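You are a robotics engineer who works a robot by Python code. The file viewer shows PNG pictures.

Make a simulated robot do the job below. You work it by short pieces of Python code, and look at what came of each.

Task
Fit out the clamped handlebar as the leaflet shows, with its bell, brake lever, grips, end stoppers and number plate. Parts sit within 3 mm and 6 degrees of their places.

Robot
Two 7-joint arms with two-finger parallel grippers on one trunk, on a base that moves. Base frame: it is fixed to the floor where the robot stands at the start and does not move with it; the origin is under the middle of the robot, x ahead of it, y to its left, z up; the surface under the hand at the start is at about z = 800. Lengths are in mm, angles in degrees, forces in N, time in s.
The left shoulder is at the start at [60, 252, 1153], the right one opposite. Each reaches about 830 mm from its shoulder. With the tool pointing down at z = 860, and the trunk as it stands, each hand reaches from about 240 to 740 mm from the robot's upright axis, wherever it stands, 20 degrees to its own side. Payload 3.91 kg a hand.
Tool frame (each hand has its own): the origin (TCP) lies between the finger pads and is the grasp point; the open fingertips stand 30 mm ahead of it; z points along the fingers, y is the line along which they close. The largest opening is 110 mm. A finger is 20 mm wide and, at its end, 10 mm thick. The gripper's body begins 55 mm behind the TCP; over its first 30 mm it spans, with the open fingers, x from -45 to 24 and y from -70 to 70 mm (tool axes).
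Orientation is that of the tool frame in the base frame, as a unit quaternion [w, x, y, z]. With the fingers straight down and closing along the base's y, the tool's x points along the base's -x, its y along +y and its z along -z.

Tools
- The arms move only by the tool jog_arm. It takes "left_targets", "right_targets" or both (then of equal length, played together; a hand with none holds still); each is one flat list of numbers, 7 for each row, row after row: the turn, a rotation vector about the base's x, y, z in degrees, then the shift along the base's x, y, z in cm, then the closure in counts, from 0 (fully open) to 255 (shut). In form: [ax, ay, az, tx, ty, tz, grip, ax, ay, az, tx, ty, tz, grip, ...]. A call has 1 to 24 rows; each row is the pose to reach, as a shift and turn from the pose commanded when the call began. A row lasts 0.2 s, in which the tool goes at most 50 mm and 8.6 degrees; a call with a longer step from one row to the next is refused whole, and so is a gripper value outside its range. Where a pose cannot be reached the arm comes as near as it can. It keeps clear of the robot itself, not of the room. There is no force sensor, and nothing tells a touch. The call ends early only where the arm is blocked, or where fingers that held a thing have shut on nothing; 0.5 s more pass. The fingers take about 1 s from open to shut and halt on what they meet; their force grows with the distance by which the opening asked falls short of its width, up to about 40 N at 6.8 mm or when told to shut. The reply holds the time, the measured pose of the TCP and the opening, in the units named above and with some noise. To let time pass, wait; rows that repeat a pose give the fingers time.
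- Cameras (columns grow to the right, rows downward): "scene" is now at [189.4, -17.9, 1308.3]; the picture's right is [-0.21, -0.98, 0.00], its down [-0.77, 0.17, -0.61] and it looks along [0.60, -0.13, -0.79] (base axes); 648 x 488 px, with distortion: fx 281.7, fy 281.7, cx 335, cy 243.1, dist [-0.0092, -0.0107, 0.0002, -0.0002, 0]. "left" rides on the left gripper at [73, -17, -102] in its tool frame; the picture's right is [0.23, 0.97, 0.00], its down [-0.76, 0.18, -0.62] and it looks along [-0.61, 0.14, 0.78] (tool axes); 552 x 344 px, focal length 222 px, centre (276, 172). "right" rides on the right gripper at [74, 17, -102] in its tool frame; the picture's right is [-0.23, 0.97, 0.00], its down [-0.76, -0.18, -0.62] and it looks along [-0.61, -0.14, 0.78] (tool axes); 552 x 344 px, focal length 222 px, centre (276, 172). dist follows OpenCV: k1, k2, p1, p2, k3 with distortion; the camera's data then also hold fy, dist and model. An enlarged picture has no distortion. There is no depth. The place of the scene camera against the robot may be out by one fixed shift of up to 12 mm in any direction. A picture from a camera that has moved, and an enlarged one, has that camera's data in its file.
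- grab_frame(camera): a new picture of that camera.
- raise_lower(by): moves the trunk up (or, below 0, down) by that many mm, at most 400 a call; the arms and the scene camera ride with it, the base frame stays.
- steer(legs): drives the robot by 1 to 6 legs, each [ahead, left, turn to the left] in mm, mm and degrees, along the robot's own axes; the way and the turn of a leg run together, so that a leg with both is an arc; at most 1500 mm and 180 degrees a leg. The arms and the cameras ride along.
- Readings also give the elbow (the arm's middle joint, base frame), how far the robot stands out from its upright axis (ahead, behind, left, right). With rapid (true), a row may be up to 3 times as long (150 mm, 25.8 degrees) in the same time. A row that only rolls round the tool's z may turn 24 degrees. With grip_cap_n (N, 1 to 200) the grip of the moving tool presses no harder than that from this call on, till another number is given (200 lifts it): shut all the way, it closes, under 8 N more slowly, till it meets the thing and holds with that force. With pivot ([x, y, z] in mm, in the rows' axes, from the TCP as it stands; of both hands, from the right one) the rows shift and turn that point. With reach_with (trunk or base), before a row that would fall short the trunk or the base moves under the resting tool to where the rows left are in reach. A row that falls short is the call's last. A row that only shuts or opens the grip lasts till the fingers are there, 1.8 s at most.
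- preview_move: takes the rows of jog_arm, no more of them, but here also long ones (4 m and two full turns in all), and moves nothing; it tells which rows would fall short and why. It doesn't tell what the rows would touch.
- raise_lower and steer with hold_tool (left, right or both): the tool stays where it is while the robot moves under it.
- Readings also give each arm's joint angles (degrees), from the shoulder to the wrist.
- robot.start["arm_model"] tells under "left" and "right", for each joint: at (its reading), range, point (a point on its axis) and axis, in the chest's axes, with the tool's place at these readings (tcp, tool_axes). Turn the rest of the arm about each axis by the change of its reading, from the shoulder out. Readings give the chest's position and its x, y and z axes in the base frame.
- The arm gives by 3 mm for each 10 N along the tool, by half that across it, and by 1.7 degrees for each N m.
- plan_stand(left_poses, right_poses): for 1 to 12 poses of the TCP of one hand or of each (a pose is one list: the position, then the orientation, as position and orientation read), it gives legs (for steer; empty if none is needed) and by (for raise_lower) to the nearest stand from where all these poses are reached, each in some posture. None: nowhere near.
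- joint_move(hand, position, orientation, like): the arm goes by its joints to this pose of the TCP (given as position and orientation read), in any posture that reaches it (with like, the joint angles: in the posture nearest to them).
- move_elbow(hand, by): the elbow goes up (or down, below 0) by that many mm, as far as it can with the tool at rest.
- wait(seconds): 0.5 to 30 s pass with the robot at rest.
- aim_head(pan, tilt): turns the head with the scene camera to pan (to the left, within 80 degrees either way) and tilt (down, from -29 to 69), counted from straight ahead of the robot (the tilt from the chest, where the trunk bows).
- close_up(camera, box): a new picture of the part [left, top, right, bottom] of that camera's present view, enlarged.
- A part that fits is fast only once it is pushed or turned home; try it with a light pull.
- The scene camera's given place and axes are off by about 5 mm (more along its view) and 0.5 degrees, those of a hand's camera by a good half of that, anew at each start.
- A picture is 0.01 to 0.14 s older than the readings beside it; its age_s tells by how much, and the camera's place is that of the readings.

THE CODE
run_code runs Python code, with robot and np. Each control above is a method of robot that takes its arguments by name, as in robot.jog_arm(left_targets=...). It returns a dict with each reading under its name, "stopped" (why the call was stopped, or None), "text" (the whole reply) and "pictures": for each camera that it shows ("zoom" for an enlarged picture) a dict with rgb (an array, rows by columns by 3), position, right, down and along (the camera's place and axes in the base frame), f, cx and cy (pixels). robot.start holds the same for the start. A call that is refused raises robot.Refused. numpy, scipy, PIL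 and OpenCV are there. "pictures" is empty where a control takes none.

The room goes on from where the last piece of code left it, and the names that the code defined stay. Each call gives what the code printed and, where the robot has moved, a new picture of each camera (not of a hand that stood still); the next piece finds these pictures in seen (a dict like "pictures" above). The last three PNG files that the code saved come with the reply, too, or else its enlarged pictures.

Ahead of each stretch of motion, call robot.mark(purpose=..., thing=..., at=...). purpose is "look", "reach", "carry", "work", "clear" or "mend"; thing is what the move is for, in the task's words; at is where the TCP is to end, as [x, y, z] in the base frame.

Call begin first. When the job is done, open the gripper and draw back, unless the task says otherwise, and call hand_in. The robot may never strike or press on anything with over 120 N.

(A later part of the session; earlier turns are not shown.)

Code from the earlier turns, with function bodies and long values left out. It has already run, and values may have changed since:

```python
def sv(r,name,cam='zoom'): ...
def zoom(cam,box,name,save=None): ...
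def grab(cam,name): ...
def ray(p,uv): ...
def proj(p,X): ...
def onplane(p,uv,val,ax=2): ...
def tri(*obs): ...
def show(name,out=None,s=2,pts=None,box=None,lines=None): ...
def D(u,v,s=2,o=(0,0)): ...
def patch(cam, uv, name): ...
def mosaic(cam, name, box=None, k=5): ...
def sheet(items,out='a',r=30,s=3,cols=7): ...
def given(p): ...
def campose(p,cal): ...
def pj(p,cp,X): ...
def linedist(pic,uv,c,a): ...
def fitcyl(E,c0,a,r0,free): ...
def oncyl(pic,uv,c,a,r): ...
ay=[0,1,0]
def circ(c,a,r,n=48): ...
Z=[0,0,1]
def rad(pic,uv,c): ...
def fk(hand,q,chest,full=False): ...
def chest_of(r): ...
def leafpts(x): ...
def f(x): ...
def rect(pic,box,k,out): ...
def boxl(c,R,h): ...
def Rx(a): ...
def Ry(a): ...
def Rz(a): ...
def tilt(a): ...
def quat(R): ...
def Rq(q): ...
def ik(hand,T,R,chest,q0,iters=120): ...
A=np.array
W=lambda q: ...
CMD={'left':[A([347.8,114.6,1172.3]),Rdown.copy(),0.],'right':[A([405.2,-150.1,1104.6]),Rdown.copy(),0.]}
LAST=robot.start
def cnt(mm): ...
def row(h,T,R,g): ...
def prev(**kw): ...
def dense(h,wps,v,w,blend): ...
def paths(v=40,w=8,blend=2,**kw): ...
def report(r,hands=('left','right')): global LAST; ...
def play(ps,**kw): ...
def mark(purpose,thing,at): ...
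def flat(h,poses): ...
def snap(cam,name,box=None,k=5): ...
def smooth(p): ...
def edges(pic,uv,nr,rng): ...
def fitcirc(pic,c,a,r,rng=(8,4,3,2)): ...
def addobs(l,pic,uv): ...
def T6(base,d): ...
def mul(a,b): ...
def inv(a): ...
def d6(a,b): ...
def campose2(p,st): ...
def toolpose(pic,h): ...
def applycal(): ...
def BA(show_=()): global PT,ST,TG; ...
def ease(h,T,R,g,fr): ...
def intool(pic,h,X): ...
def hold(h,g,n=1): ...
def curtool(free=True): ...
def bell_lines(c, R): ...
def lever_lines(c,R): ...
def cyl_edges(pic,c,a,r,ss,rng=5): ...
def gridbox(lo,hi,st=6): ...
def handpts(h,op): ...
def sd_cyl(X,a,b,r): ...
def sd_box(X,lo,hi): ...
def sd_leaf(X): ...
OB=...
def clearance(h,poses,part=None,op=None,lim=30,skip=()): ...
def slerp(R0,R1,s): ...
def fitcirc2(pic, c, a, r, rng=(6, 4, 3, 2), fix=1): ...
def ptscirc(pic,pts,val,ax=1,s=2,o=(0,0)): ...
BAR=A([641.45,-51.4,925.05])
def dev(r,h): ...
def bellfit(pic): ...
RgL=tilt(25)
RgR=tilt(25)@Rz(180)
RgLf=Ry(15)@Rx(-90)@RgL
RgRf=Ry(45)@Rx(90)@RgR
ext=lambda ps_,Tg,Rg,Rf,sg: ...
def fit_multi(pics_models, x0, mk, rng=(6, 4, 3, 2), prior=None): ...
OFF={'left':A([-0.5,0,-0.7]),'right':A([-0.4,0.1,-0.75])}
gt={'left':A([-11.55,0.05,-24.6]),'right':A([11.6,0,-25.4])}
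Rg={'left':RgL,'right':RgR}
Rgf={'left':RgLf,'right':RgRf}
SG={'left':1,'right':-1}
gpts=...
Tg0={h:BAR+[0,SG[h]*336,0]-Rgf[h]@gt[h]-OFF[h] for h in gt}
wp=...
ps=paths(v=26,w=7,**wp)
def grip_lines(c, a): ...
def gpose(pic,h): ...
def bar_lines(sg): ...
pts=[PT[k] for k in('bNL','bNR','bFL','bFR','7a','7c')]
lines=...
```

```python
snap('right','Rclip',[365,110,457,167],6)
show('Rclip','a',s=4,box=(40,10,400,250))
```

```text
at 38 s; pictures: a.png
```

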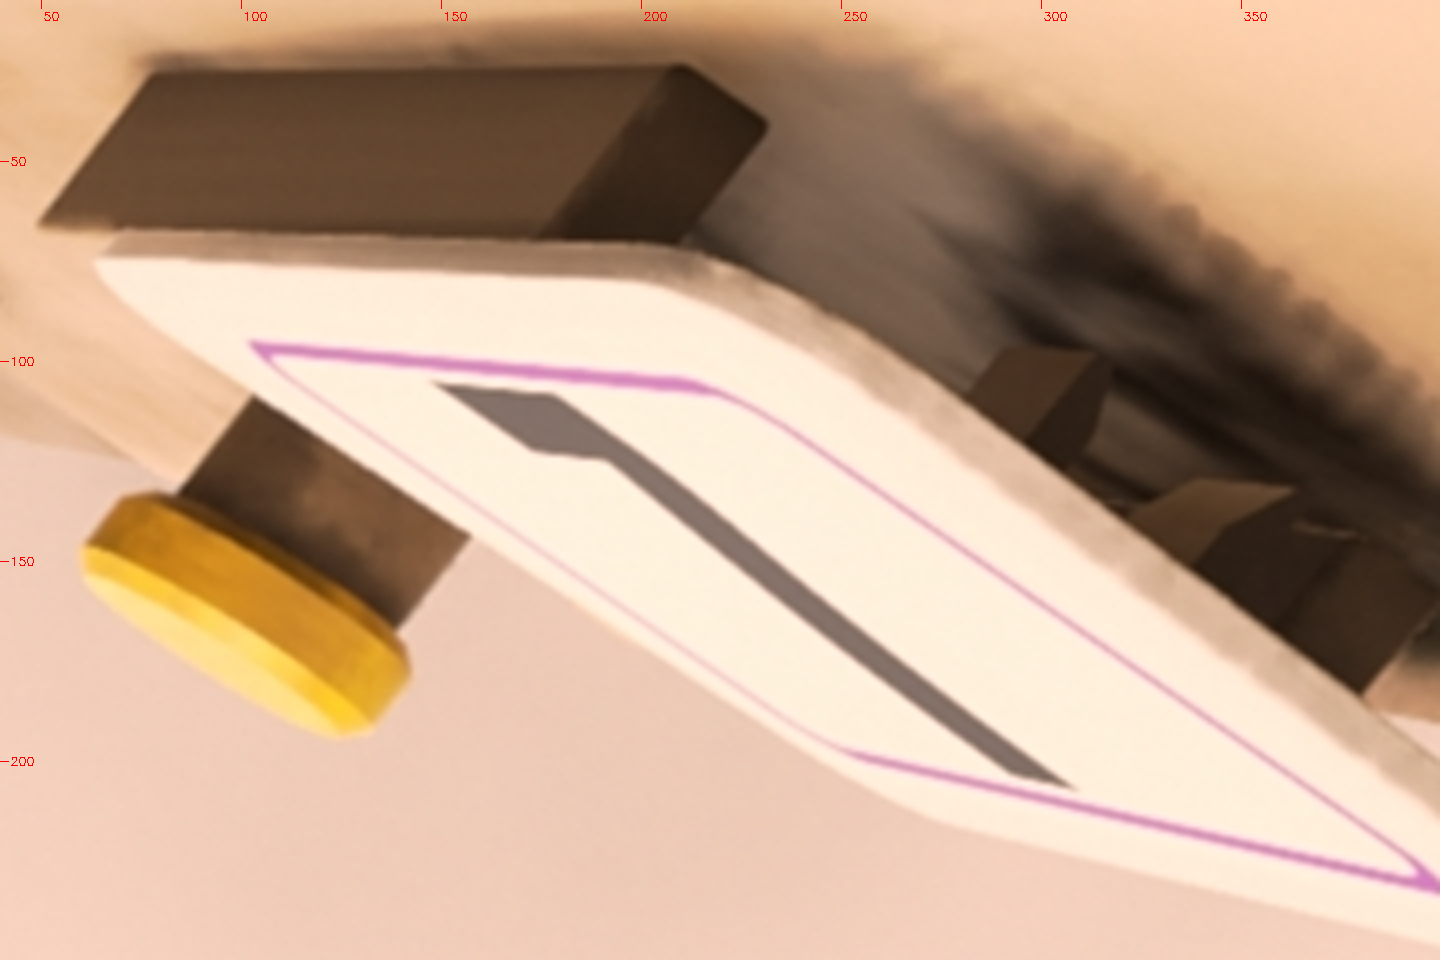

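```python
G0={'left':CMD['left'][0]+[-0.2,0,0],'right':CMD['right'][0]+[0,0,0.3]}
def gs(h,ds): return {h:[(G0[h]-[0,SG[h]*d,0],Rgf[h],255) for d in ds]}
mark('carry','grips',G0['left']-[0,107,0])
r=play(gs('left',(4,8,11,14,17,20)))
if not r['stopped'] and abs(dev(r,'left')[1])<2:
    r=play(gs('left',(25,31,37,43)))
snap('left','L15',[215,10,353,215],4); snap('scene','S15',[130,160,238,241],6)
print(gpose('L15','left'))
show('L15','a',s=1.2,lines=grip_lines(*gpose('L15','left'))[:4]); show('S15','b',s=2,lines=grip_lines(*gpose('L15','left'))[:4])
```

```text
t 39.8 stopped: None chest [42.2, -0.1, 1161.2]
left pos [641.7 235.3 923.9] d [ 0.01 -2.12 -1.92] dfk [ 0.6  -1.2  -0.97] drot [ 0.19  0.19 -0.15] open 29.9 q [ 70.  41. -45.  67. 141. -52.  15.] elb [264. 456. 983.]
t 41.0 stopped: None chest [42.2, -0.1, 1161.2]
left pos [641.4 213.9 924.6] d [-0.29 -0.52 -1.22] dfk [-0.14 -0.7  -1.54] drot [ 0.03  0.24 -0.04] open 29.9 q [ 70.  40. -46.  69. 139. -49.  16.] elb [264. 447. 975.]
(array([641.35, 241.42, 924.87]), array([-0., -1., -0.]))
at 41 s; pictures: scene, left, a.png, b.png
```

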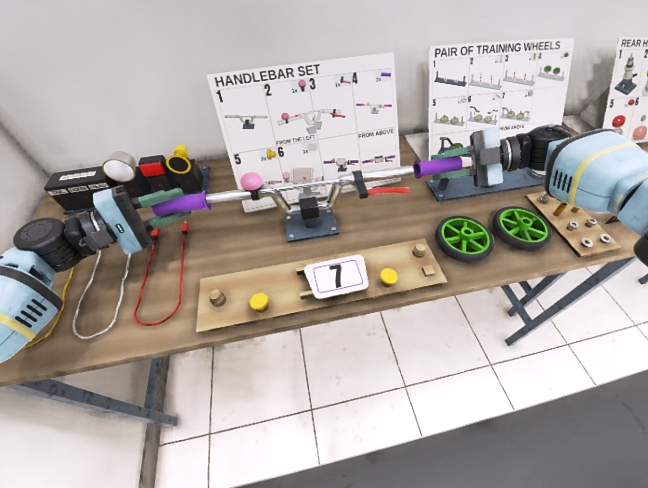

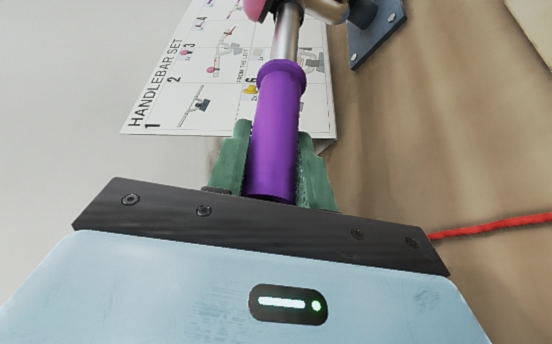

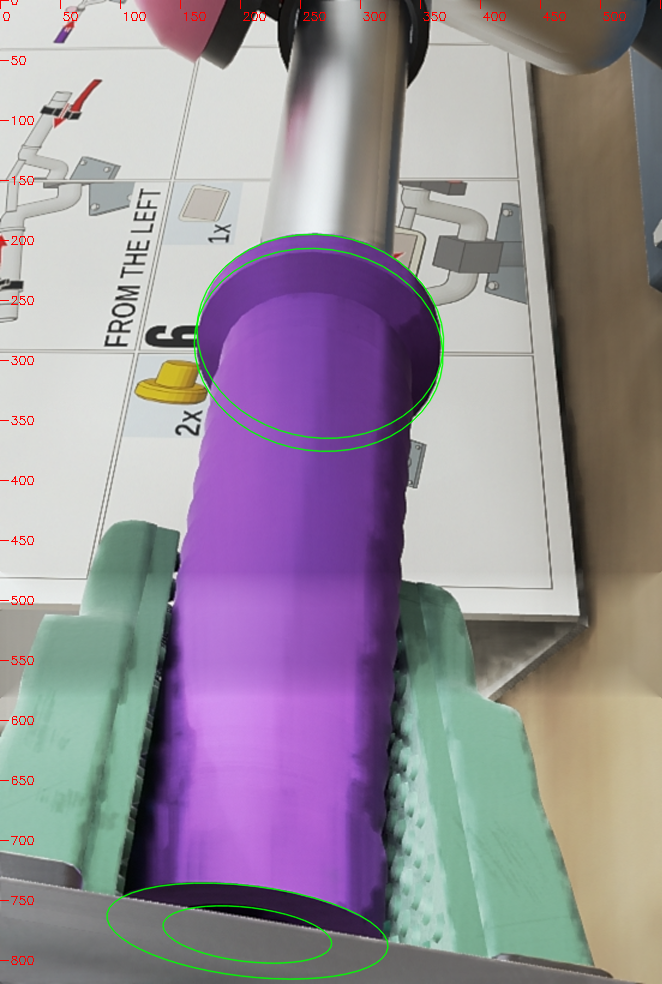

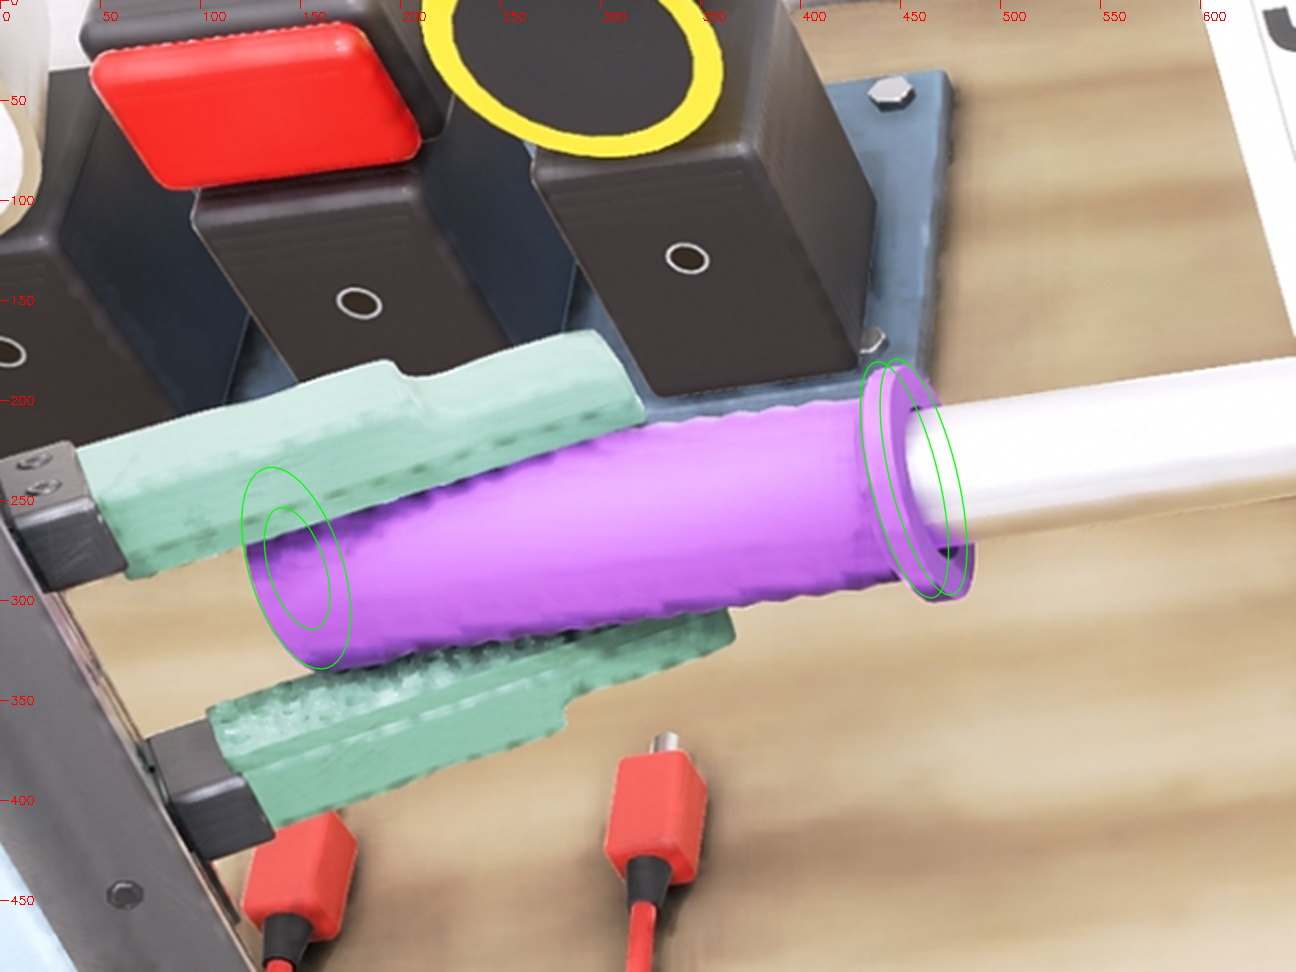

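```python
G0['left']=G0['left']+[0,0,0.2]
mark('work','grips',G0['left']-[0,107,0])
r=play(gs('left',(51,61,72,83,92,99,103,106,108.5,110.5,112)))
snap('left','L16',[215,10,353,215],4); snap('scene','S16',[165,155,273,236],6)
print(gpose('L16','left'))
show('L16','a',s=1.2,lines=grip_lines(*gpose('L16','left'))[:4]); show('S16','b',s=2,lines=grip_lines(BAR+[0,229,0],[0,-1,0])[:4])
```

```text
t 43.4 stopped: None chest [41.8, 2.5, 1160.4]
left pos [641.1 149.9 924.6] d [-0.59  4.48 -1.42] dfk [ 0.26  6.29 -0.96] drot [-0.03  0.22  0.14] open 29.9 q [ 71.  36. -50.  74. 136. -40.  19.] elb [277. 431. 969.]
(array([641.49, 177.98, 924.76]), array([ 0., -1., -0.]))
at 43 s; pictures: scene, left, a.png, b.png
```

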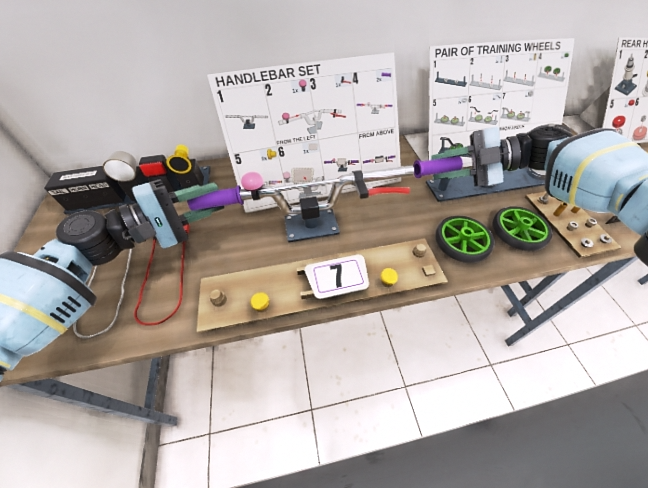

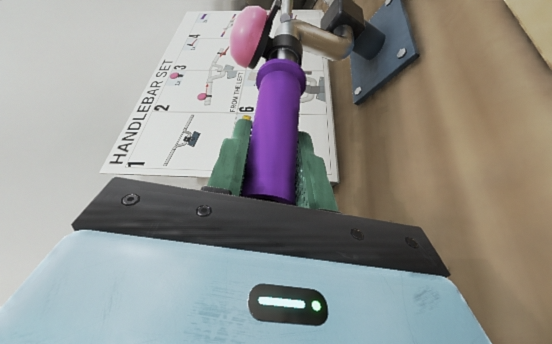

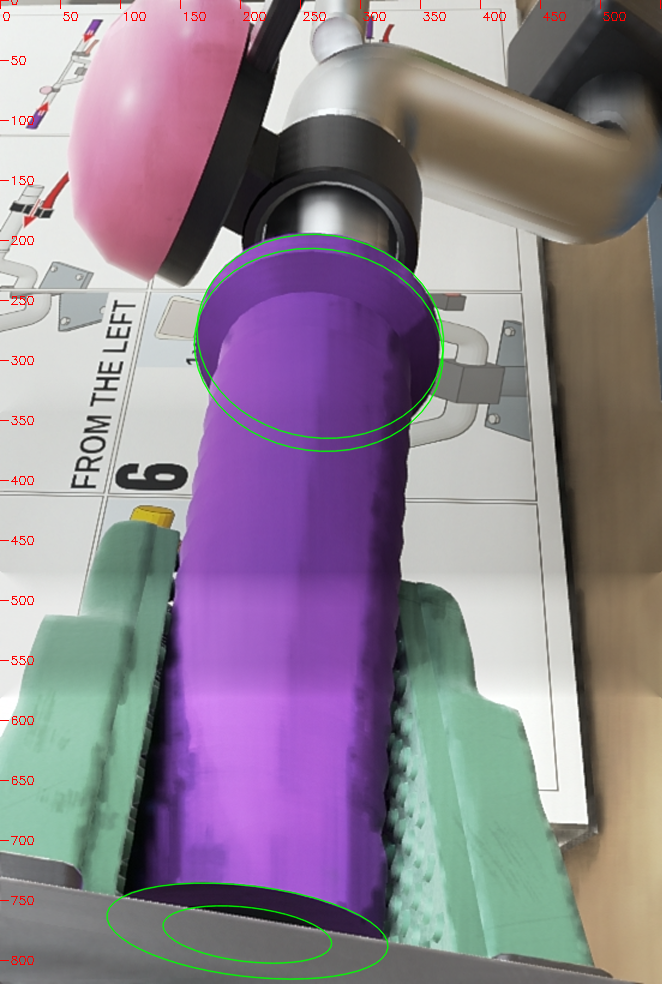

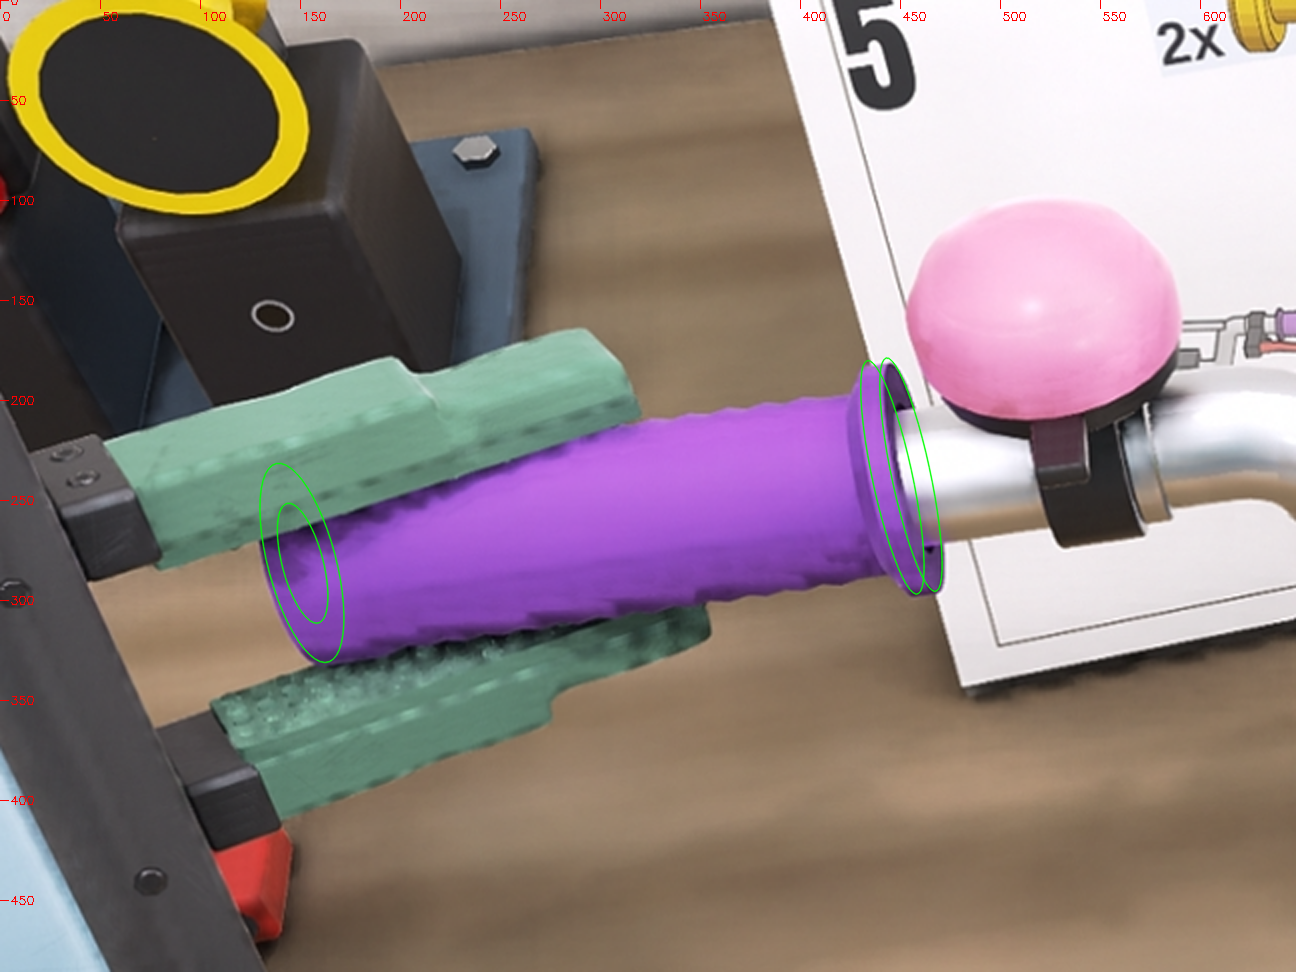

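```python
y1=LAST['left_position'][1]
r=play(gs('left',(108.5,105.5,103.2)))
print('moved',r['left_position'][1]-y1)
if abs(r['left_position'][1]-y1)<1:
    Tn=G0['left']-[0,106.6,0]
    mark('clear','grips',Tn)
    r=play({'left':[(Tn,RgLf,255),(Tn,RgLf,cnt(56))]})
    mark('carry','grips',G0['right']+[0,107,0])
    r=play(gs('right',(4,8,11,14,17,20)))
    if not r['stopped'] and abs(dev(r,'right')[1])<2:
        mark('work','grips',G0['right']+[0,107,0])
        r=play(gs('right',(25,32,41,51,62,73,84,93,99,103,106,108.5,110.5,112)))
snap('right','R17',[210,110,348,215],4); snap('scene','S17',[345,130,453,211],6)
print(gpose('R17','right'))
show('R17','a',s=1.6,lines=grip_lines(*gpose('R17','right'))[:3]); show('S17','b',s=2,lines=grip_lines(BAR-[0,229,0],[0,1,0])[:4])
```

```text
t 44.1 stopped: None chest [41.0, -0.9, 1160.7]
left pos [641.1 149.9 924.7] d [-0.59 -4.32 -1.32] dfk [-0.88 -3.22 -1.29] drot [0.08 0.07 0.11] open 29.9 q [ 71.  36. -50.  74. 136. -41.  19.] elb [273. 431. 970.]
moved 0.0
t 44.8 stopped: None chest [41.1, -0.5, 1160.7]
left pos [640.9 149.4 924.8] d [-0.79 -1.42 -1.22] dfk [-1.81 -0.98 -1.68] drot [0.08 0.07 0.11] open 55.8 q [ 71.  36. -50.  74. 136. -41.  19.] elb [273. 431. 970.]
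t 46.5 stopped: None chest [41.1, -0.6, 1160.7]
right pos [ 642.3 -340.1  925.5] d [ 0.29 -0.52 -0.44] dfk [-0.56 -0.6  -1.36] drot [-0.14  0.09  0.03] open 29.9 q [ 92.  47. -76.  47. -23.  70.  34.] elb [ 288. -480. 1061.]
t 49.5 stopped: None chest [41.3, -0.3, 1163.0]
right pos [ 642.9 -253.1  926.2] d [ 0.89 -5.52  0.26] dfk [-0.56 -4.25 -1.21] drot [-0.14  0.16 -0.25] open 29.9 q [ 91.  47. -79.  62. -24.  54.  38.] elb [ 292. -473. 1061.]
(array([ 641.92, -280.39,  925.72]), array([ 0.,  1., -0.]))
at 50 s; pictures: scene, right, left, a.png, b.png
```

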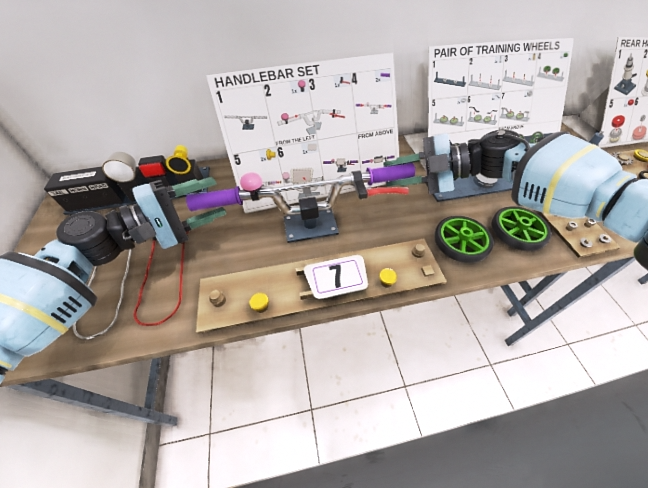

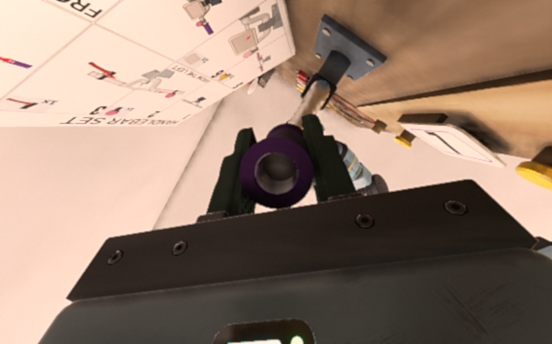

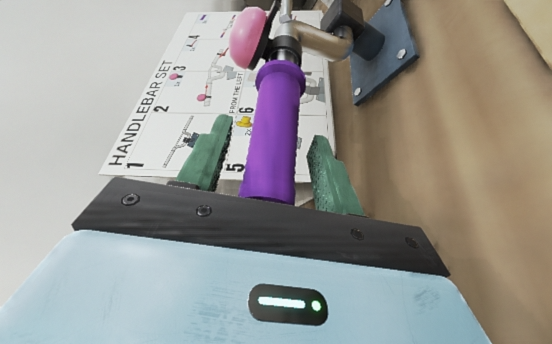

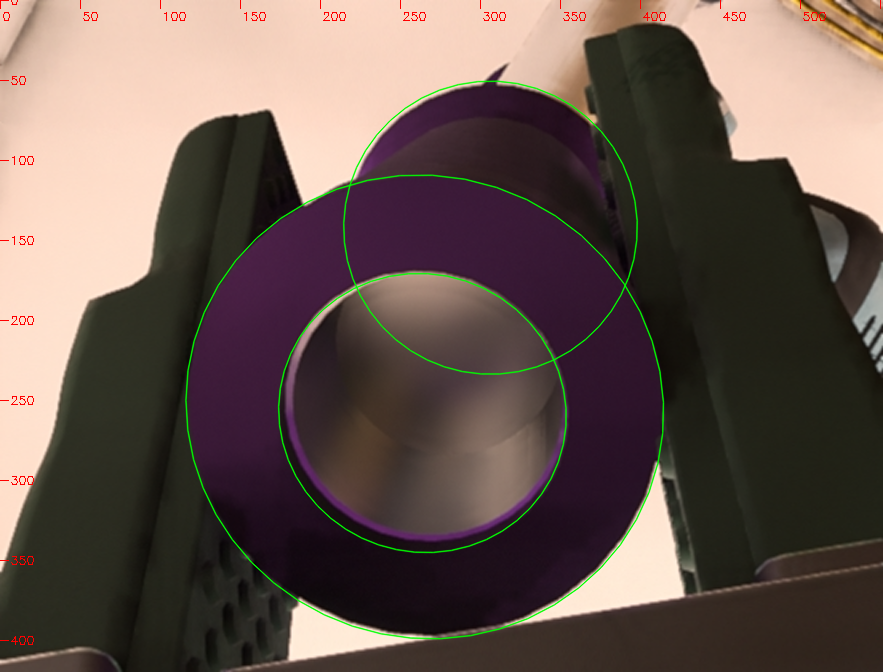

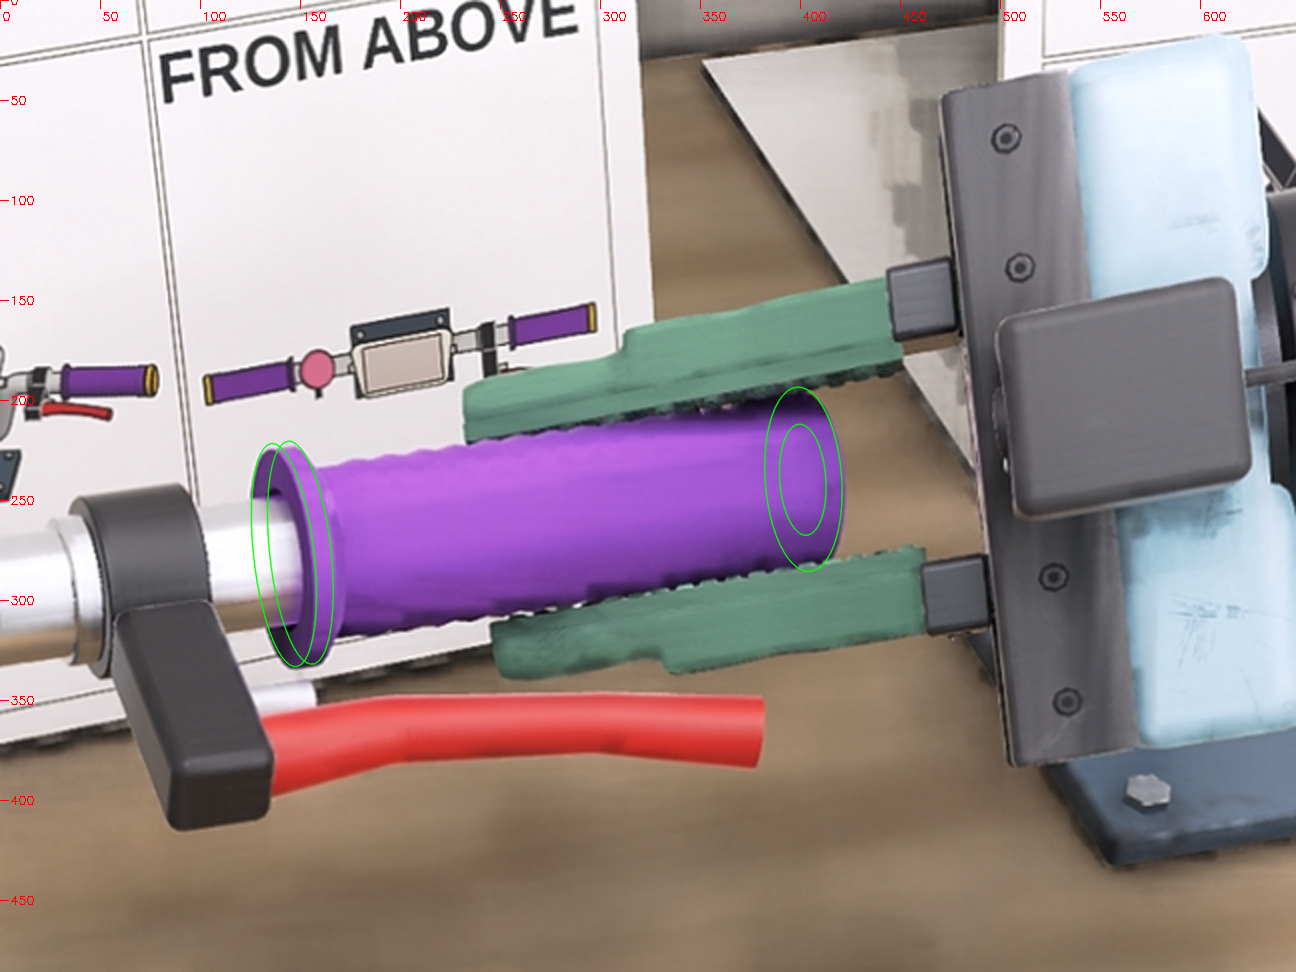

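```python
y1=LAST['right_position'][1]
r=play(gs('right',(109,106,103.7)))
print('moved',r['right_position'][1]-y1)
if abs(r['right_position'][1]-y1)<1:
    Tn=G0['right']+[0,107,0]
    mark('clear','grips',Tn)
    r=play({'right':[(Tn,RgRf,255),(Tn,RgRf,cnt(50))]})
def stop_lines(c,a):
    a=A(a,float); return [circ(c,a,14.5),circ(c+2*a,a,16.6),circ(c+6.5*a,a,16.6),circ(c+7.5*a,a,15.6)]
c=PT['stopR_top']; show('R14b','a',s=5,box=(850,490,1080,670),lines=stop_lines(c,[0,0,-1])+[circ([c[0],c[1],809.5],Z,12)])
c=PT['stopL_top']; show('Rclip','b',s=8,box=(50,100,170,210),lines=stop_lines(c,[0,0,-1]))
rect('S1',[72,108,110,140],25,'c');
```

```text
t 50.3 stopped: None chest [41.3, 0.9, 1162.4]
right pos [ 643.  -253.1  926.1] d [0.99 2.78 0.16] dfk [-0.01  3.4  -1.12] drot [-0.15  0.16 -0.05] open 29.9 q [ 91.  47. -79.  62. -24.  54.  38.] elb [ 288. -475. 1060.]
moved 0.0
t 51.0 stopped: None chest [41.3, 0.5, 1162.4]
right pos [ 643.  -253.4  926.4] d [ 0.99 -0.82  0.46] dfk [-0.1  -0.08 -0.98] drot [-0.29  0.19 -0.18] open 50.0 q [ 91.  47. -79.  62. -24.  54.  38.] elb [ 291. -477. 1059.]
at 51 s; pictures: scene, right, a.png, b.png, c.png
```

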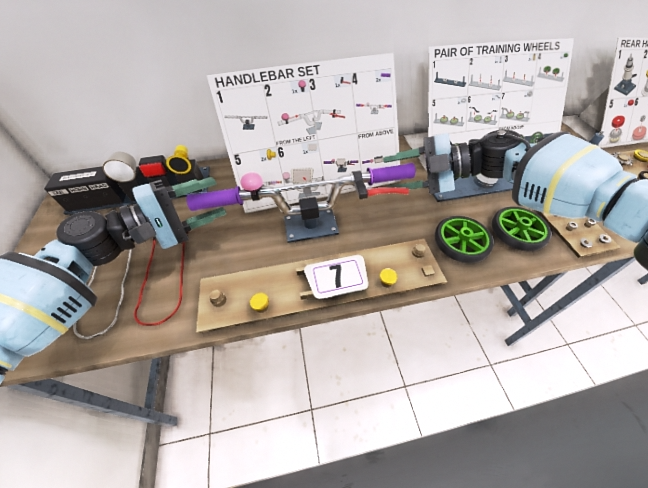

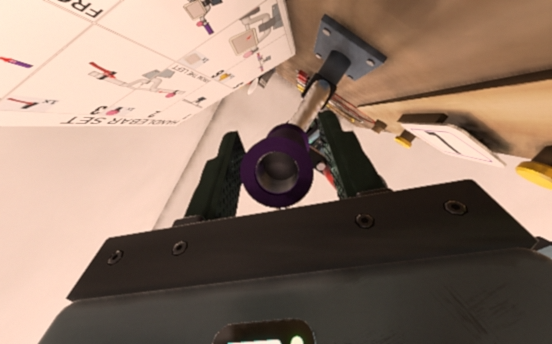

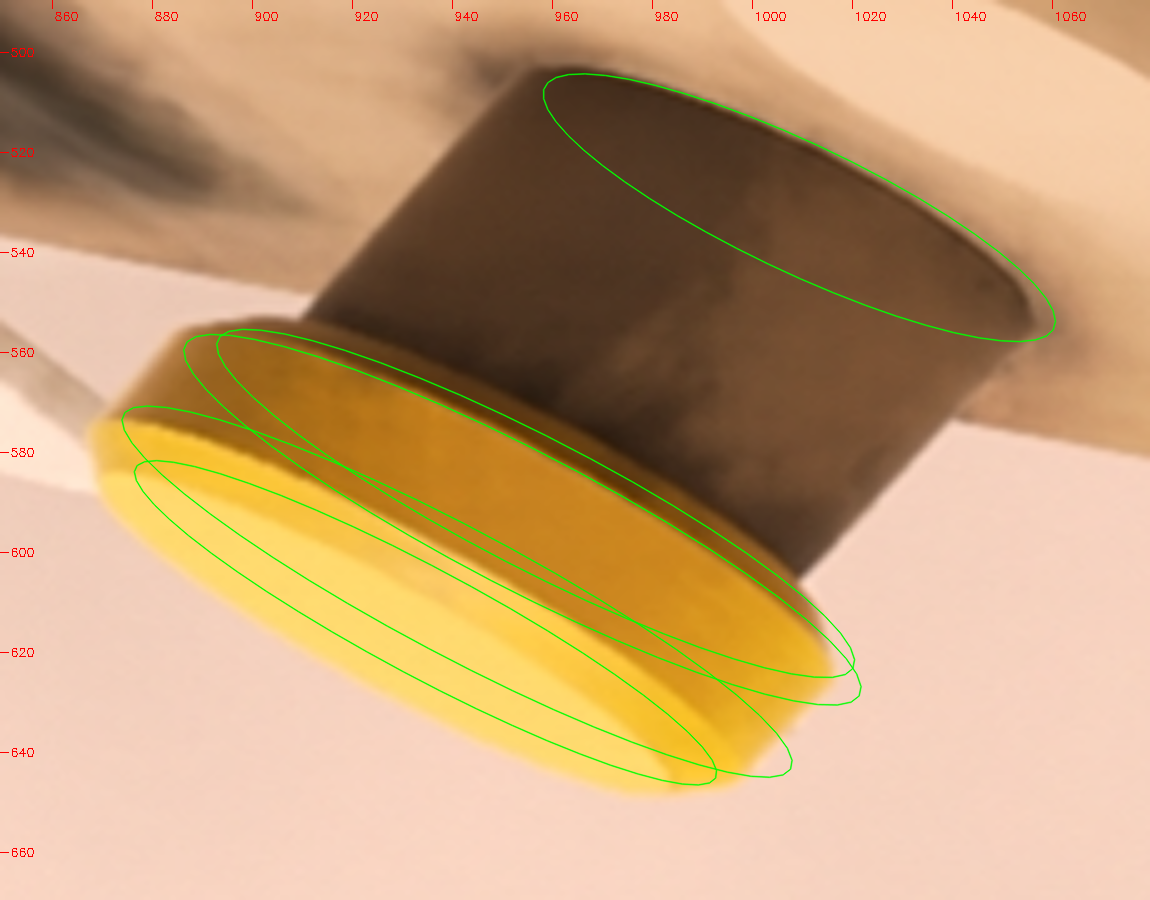

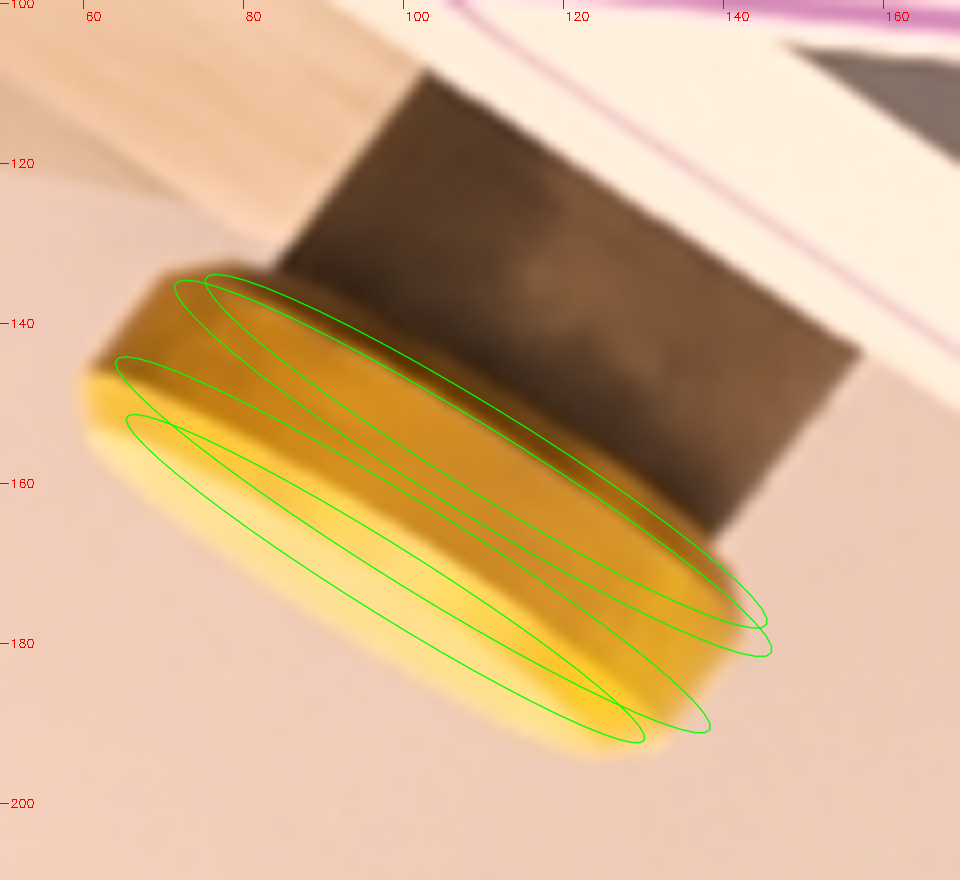

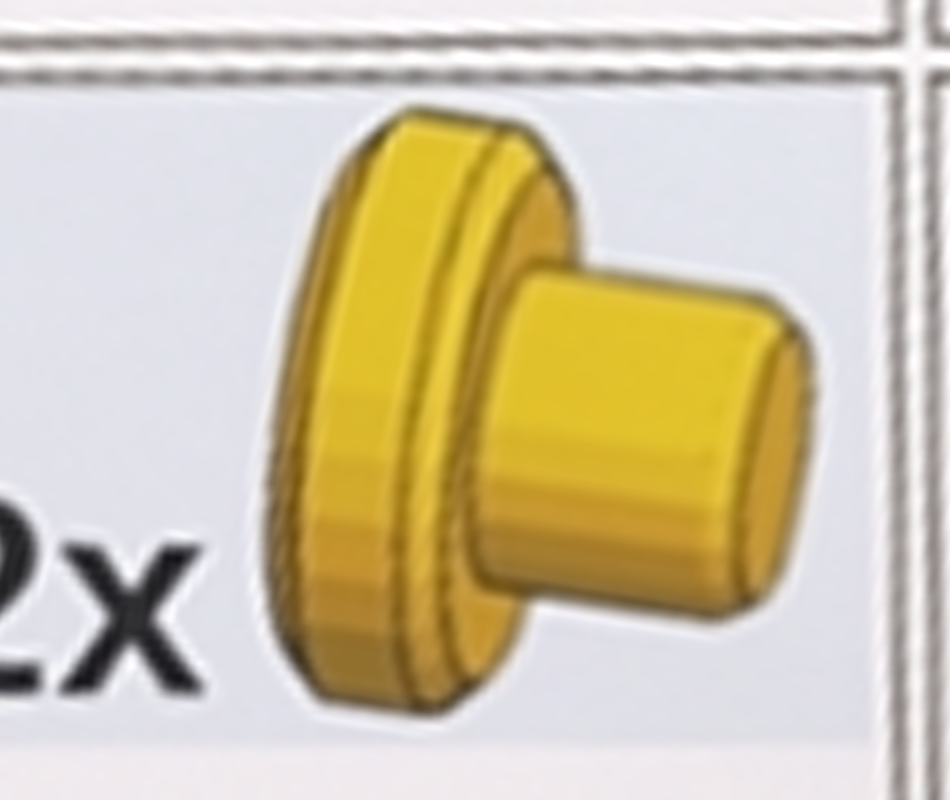

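```python
OB['grips']=lambda X:np.minimum(sd_cyl(X,BAR+[0,132,0],BAR+[0,229,0],16.2),sd_cyl(X,BAR-[0,132,0],BAR-[0,229,0],16.2))
STOP={'left':A([451.3,73.6,835.3]),'right':A([451.5,-176.55,835.3])}
Ts={h:STOP[h]-[0,0,8.5]-30*Rg[h][:,2] for h in STOP}
OFFP={'left':A([-0.3,0,-0.3]),'right':A([0,0.6,-0.7])}
g=cnt(54)
wp={h:[(CMD[h][0]-70*Rgf[h][:,2],Rgf[h],g),(A([505,BAR[1]+SG[h]*200,940]),slerp(Rgf[h],Rg[h],.55),g),(Ts[h]+[0,0,35],Rg[h],g),(Ts[h]-OFFP[h],Rg[h],g)] for h in STOP}
ps=paths(v=28,w=7.5,blend=2,**wp); print(len(ps['left']),prev(**ps))
for h in ps: clearance(h,ps[h])
```

```text
19 every row is in reach
left [((10.0, 17), ('fing', 'stopL')), ((10.2, 2), ('fing', 'grips')), ((11.9, 18), ('fing', 'board')), ((15.4, 2), ('fing', 'bar')), ((21.9, 18), ('fing', 'table')), ((26.1, 0), ('body', 'grips'))]
right [((0.1, 18), ('fing', 'plate')), ((7.4, 4), ('fing', 'grips')), ((8.1, 7), ('fing', 'lever')), ((8.4, 0), ('cam', 'post')), ((9.4, 18), ('fing', 'stopR')), ((12.3, 18), ('fing', 'board')), ((12.7, 4), ('fing', 'bar')), ((22.3, 18), ('fing', 'table')), ((25.5, 0), ('body', 'grips')), ((29.4, 0), ('body', 'bar'))]
at 51 s; pictures: scene
```

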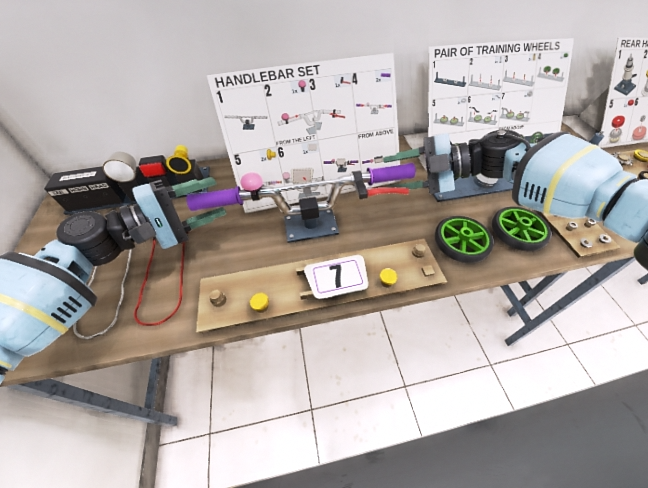

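```python
g=cnt(46)
wp={h:[(CMD[h][0]-82*Rgf[h][:,2],Rgf[h],CMD[h][2]),(A([505,BAR[1]+SG[h]*215,948]),slerp(Rgf[h],Rg[h],.55),CMD[h][2]),(Ts[h]+[0,0,35],Rg[h],g),(Ts[h]-OFFP[h],Rg[h],g)] for h in STOP}
ps=paths(v=28,w=7.5,blend=2,**wp); print(len(ps['left']),prev(**ps))
for h in ps: clearance(h,ps[h],lim=16)
mark('reach','end stoppers',Ts['left'])
r=play(ps)
snap('left','L18',[205,95,343,181],4); snap('right','R18',[205,90,343,176],4)
for pic,h in(('L18','left'),('R18','right')):
    show(pic,s=2.2,lines=stop_lines(STOP[h],[0,0,-1])[:2])
```

```text
20 every row is in reach
left [((6.0, 18), ('fing', 'stopL')), ((10.8, 0), ('fing', 'grips')), ((11.9, 19), ('fing', 'board'))]
right [((4.1, 19), ('fing', 'plate')), ((5.4, 19), ('fing', 'stopR')), ((7.8, 2), ('fing', 'grips')), ((8.4, 2), ('cam', 'post')), ((12.3, 19), ('fing', 'board')), ((13.0, 2), ('fing', 'bar'))]
t 55.4 stopped: None chest [41.4, 0.4, 1162.0]
left pos [438.5  73.5 854.5] d [-0.42 -0.1   0.21] dfk [-1.45 -0.98 -0.1 ] drot [-0.09  0.04 -0.14] open 47.1 q [ 98.  28. -96. 120.  45. -88.  96.] elb [ 353.  377. 1061.]
right pos [ 437.8 -177.   854.1] d [-1.02  0.15 -0.59] dfk [-0.82  0.9  -0.7 ] drot [-0.06 -0.18 -0.25] open 47.2 q [ 110.   45. -110.  129. -135.   74.   94.] elb [ 313. -467. 1116.]
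at 55 s; pictures: scene, right, left, L18.png, R18.png
```

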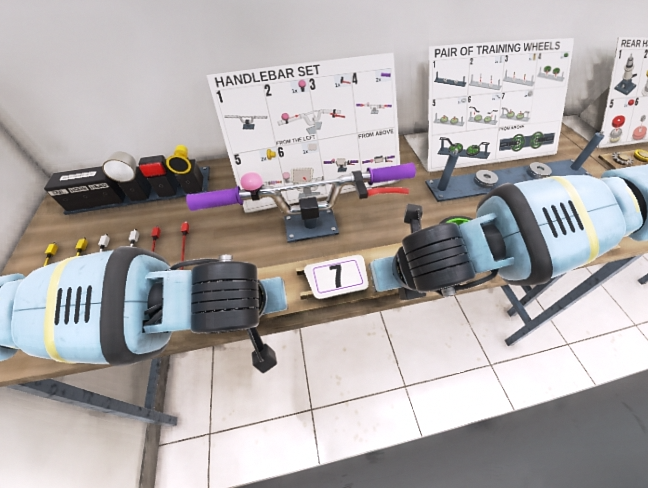

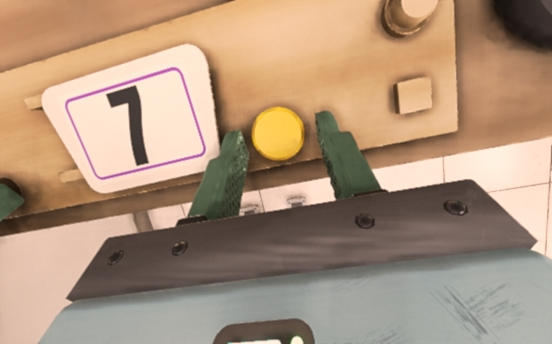

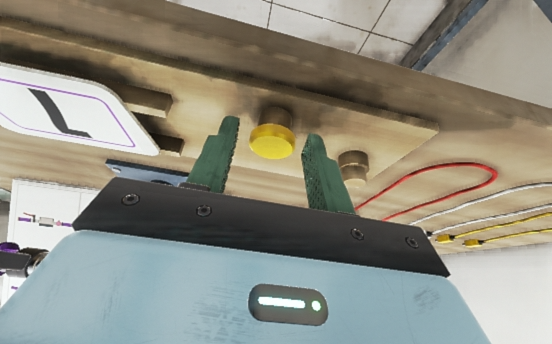

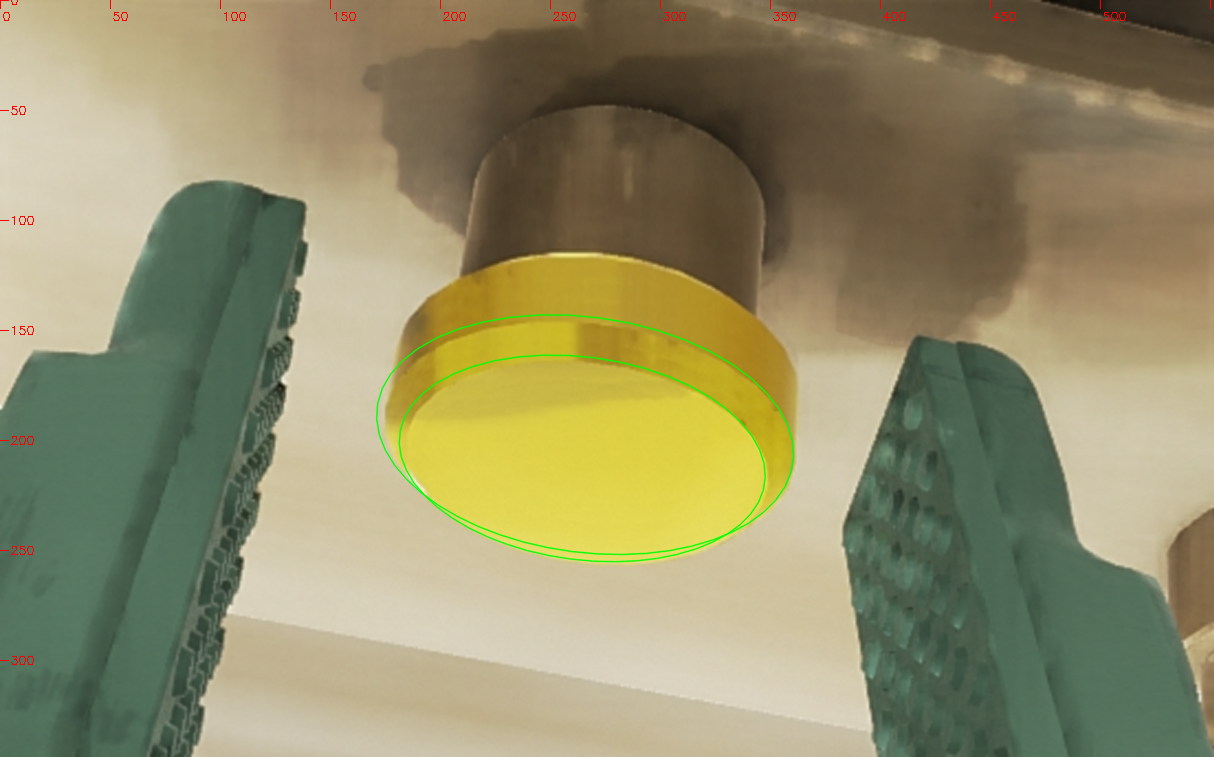

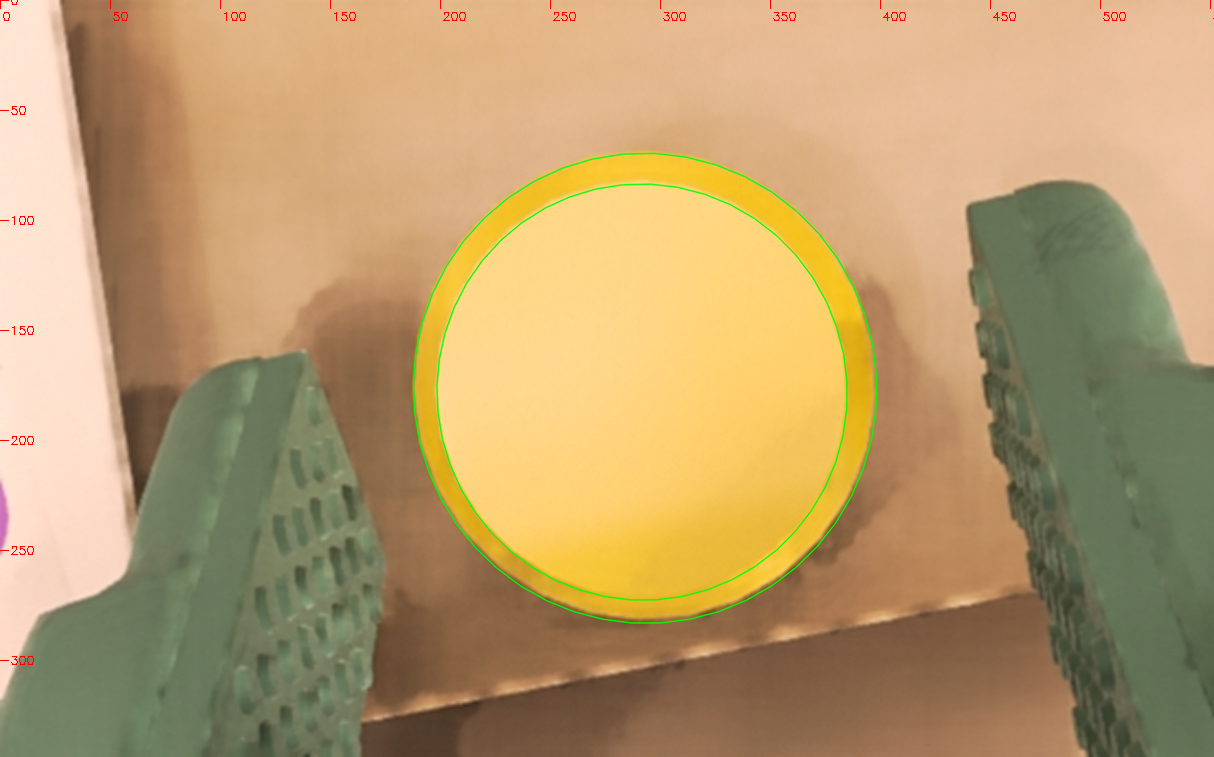

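```python
r=play({h:hold(h,255) for h in CMD})
snap('left','L19',[205,95,343,181],4); snap('right','R19',[205,90,343,176],4); snap('right','Rplate',[20,30,240,200],4)
def stop_lines(c,a):
    a=A(a,float); return [circ(c,a,14.5),circ(c+2*a,a,16.5),circ(c+7*a,a,16.5),circ(c+9*a,a,14.5),circ(c+9*a,a,9),circ(c+23*a,a,9),circ(c+24*a,a,8)]
stt={}
for pic,h in(('L19','left'),('R19','right')):
    c=fitcirc(pic,STOP[h],Z,14.5,(5,3,2,2)); stt[h]=intool(pic,h,c[0]); print(c,stt[h],Rg[h].T@(STOP[h]-Ts[h]))
    show(pic,s=2.2,lines=stop_lines(c[0],[0,0,-1])[:3])
show('Rplate',s=1.5)
```

```text
t 55.9 stopped: None chest [41.4, 0.5, 1162.0]
left pos [438.5  73.7 854.6] d [-0.42  0.1   0.31] dfk [-1.45 -0.89 -0.11] drot [-0.09  0.04 -0.14] open 31.4 q [ 98.  28. -96. 120.  45. -88.  96.] elb [ 353.  377. 1061.]
right pos [ 437.9 -176.8  854.1] d [-0.92  0.35 -0.59] dfk [-0.82  0.99 -0.69] drot [-0.06 -0.18 -0.25] open 31.4 q [ 110.   45. -110.  129. -135.   74.   94.] elb [ 313. -467. 1116.]
(array([452.76,  73.44, 834.51]), (np.float64(261.75999190980275), np.float64(212.00087618914074)), 0.03381281397988721) [-4.95 -0.02 23.62] [-3.59  0.   22.3 ]
(array([ 451.64, -176.88,  835.18]), (np.float64(292.7147495902506), np.float64(178.79186192867172)), 0.055142768443176164) [ 4.12 -0.03 22.69] [ 3.59  0.   22.3 ]
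at 56 s; pictures: scene, right, left, L19.png, R19.png, Rplate.png
```

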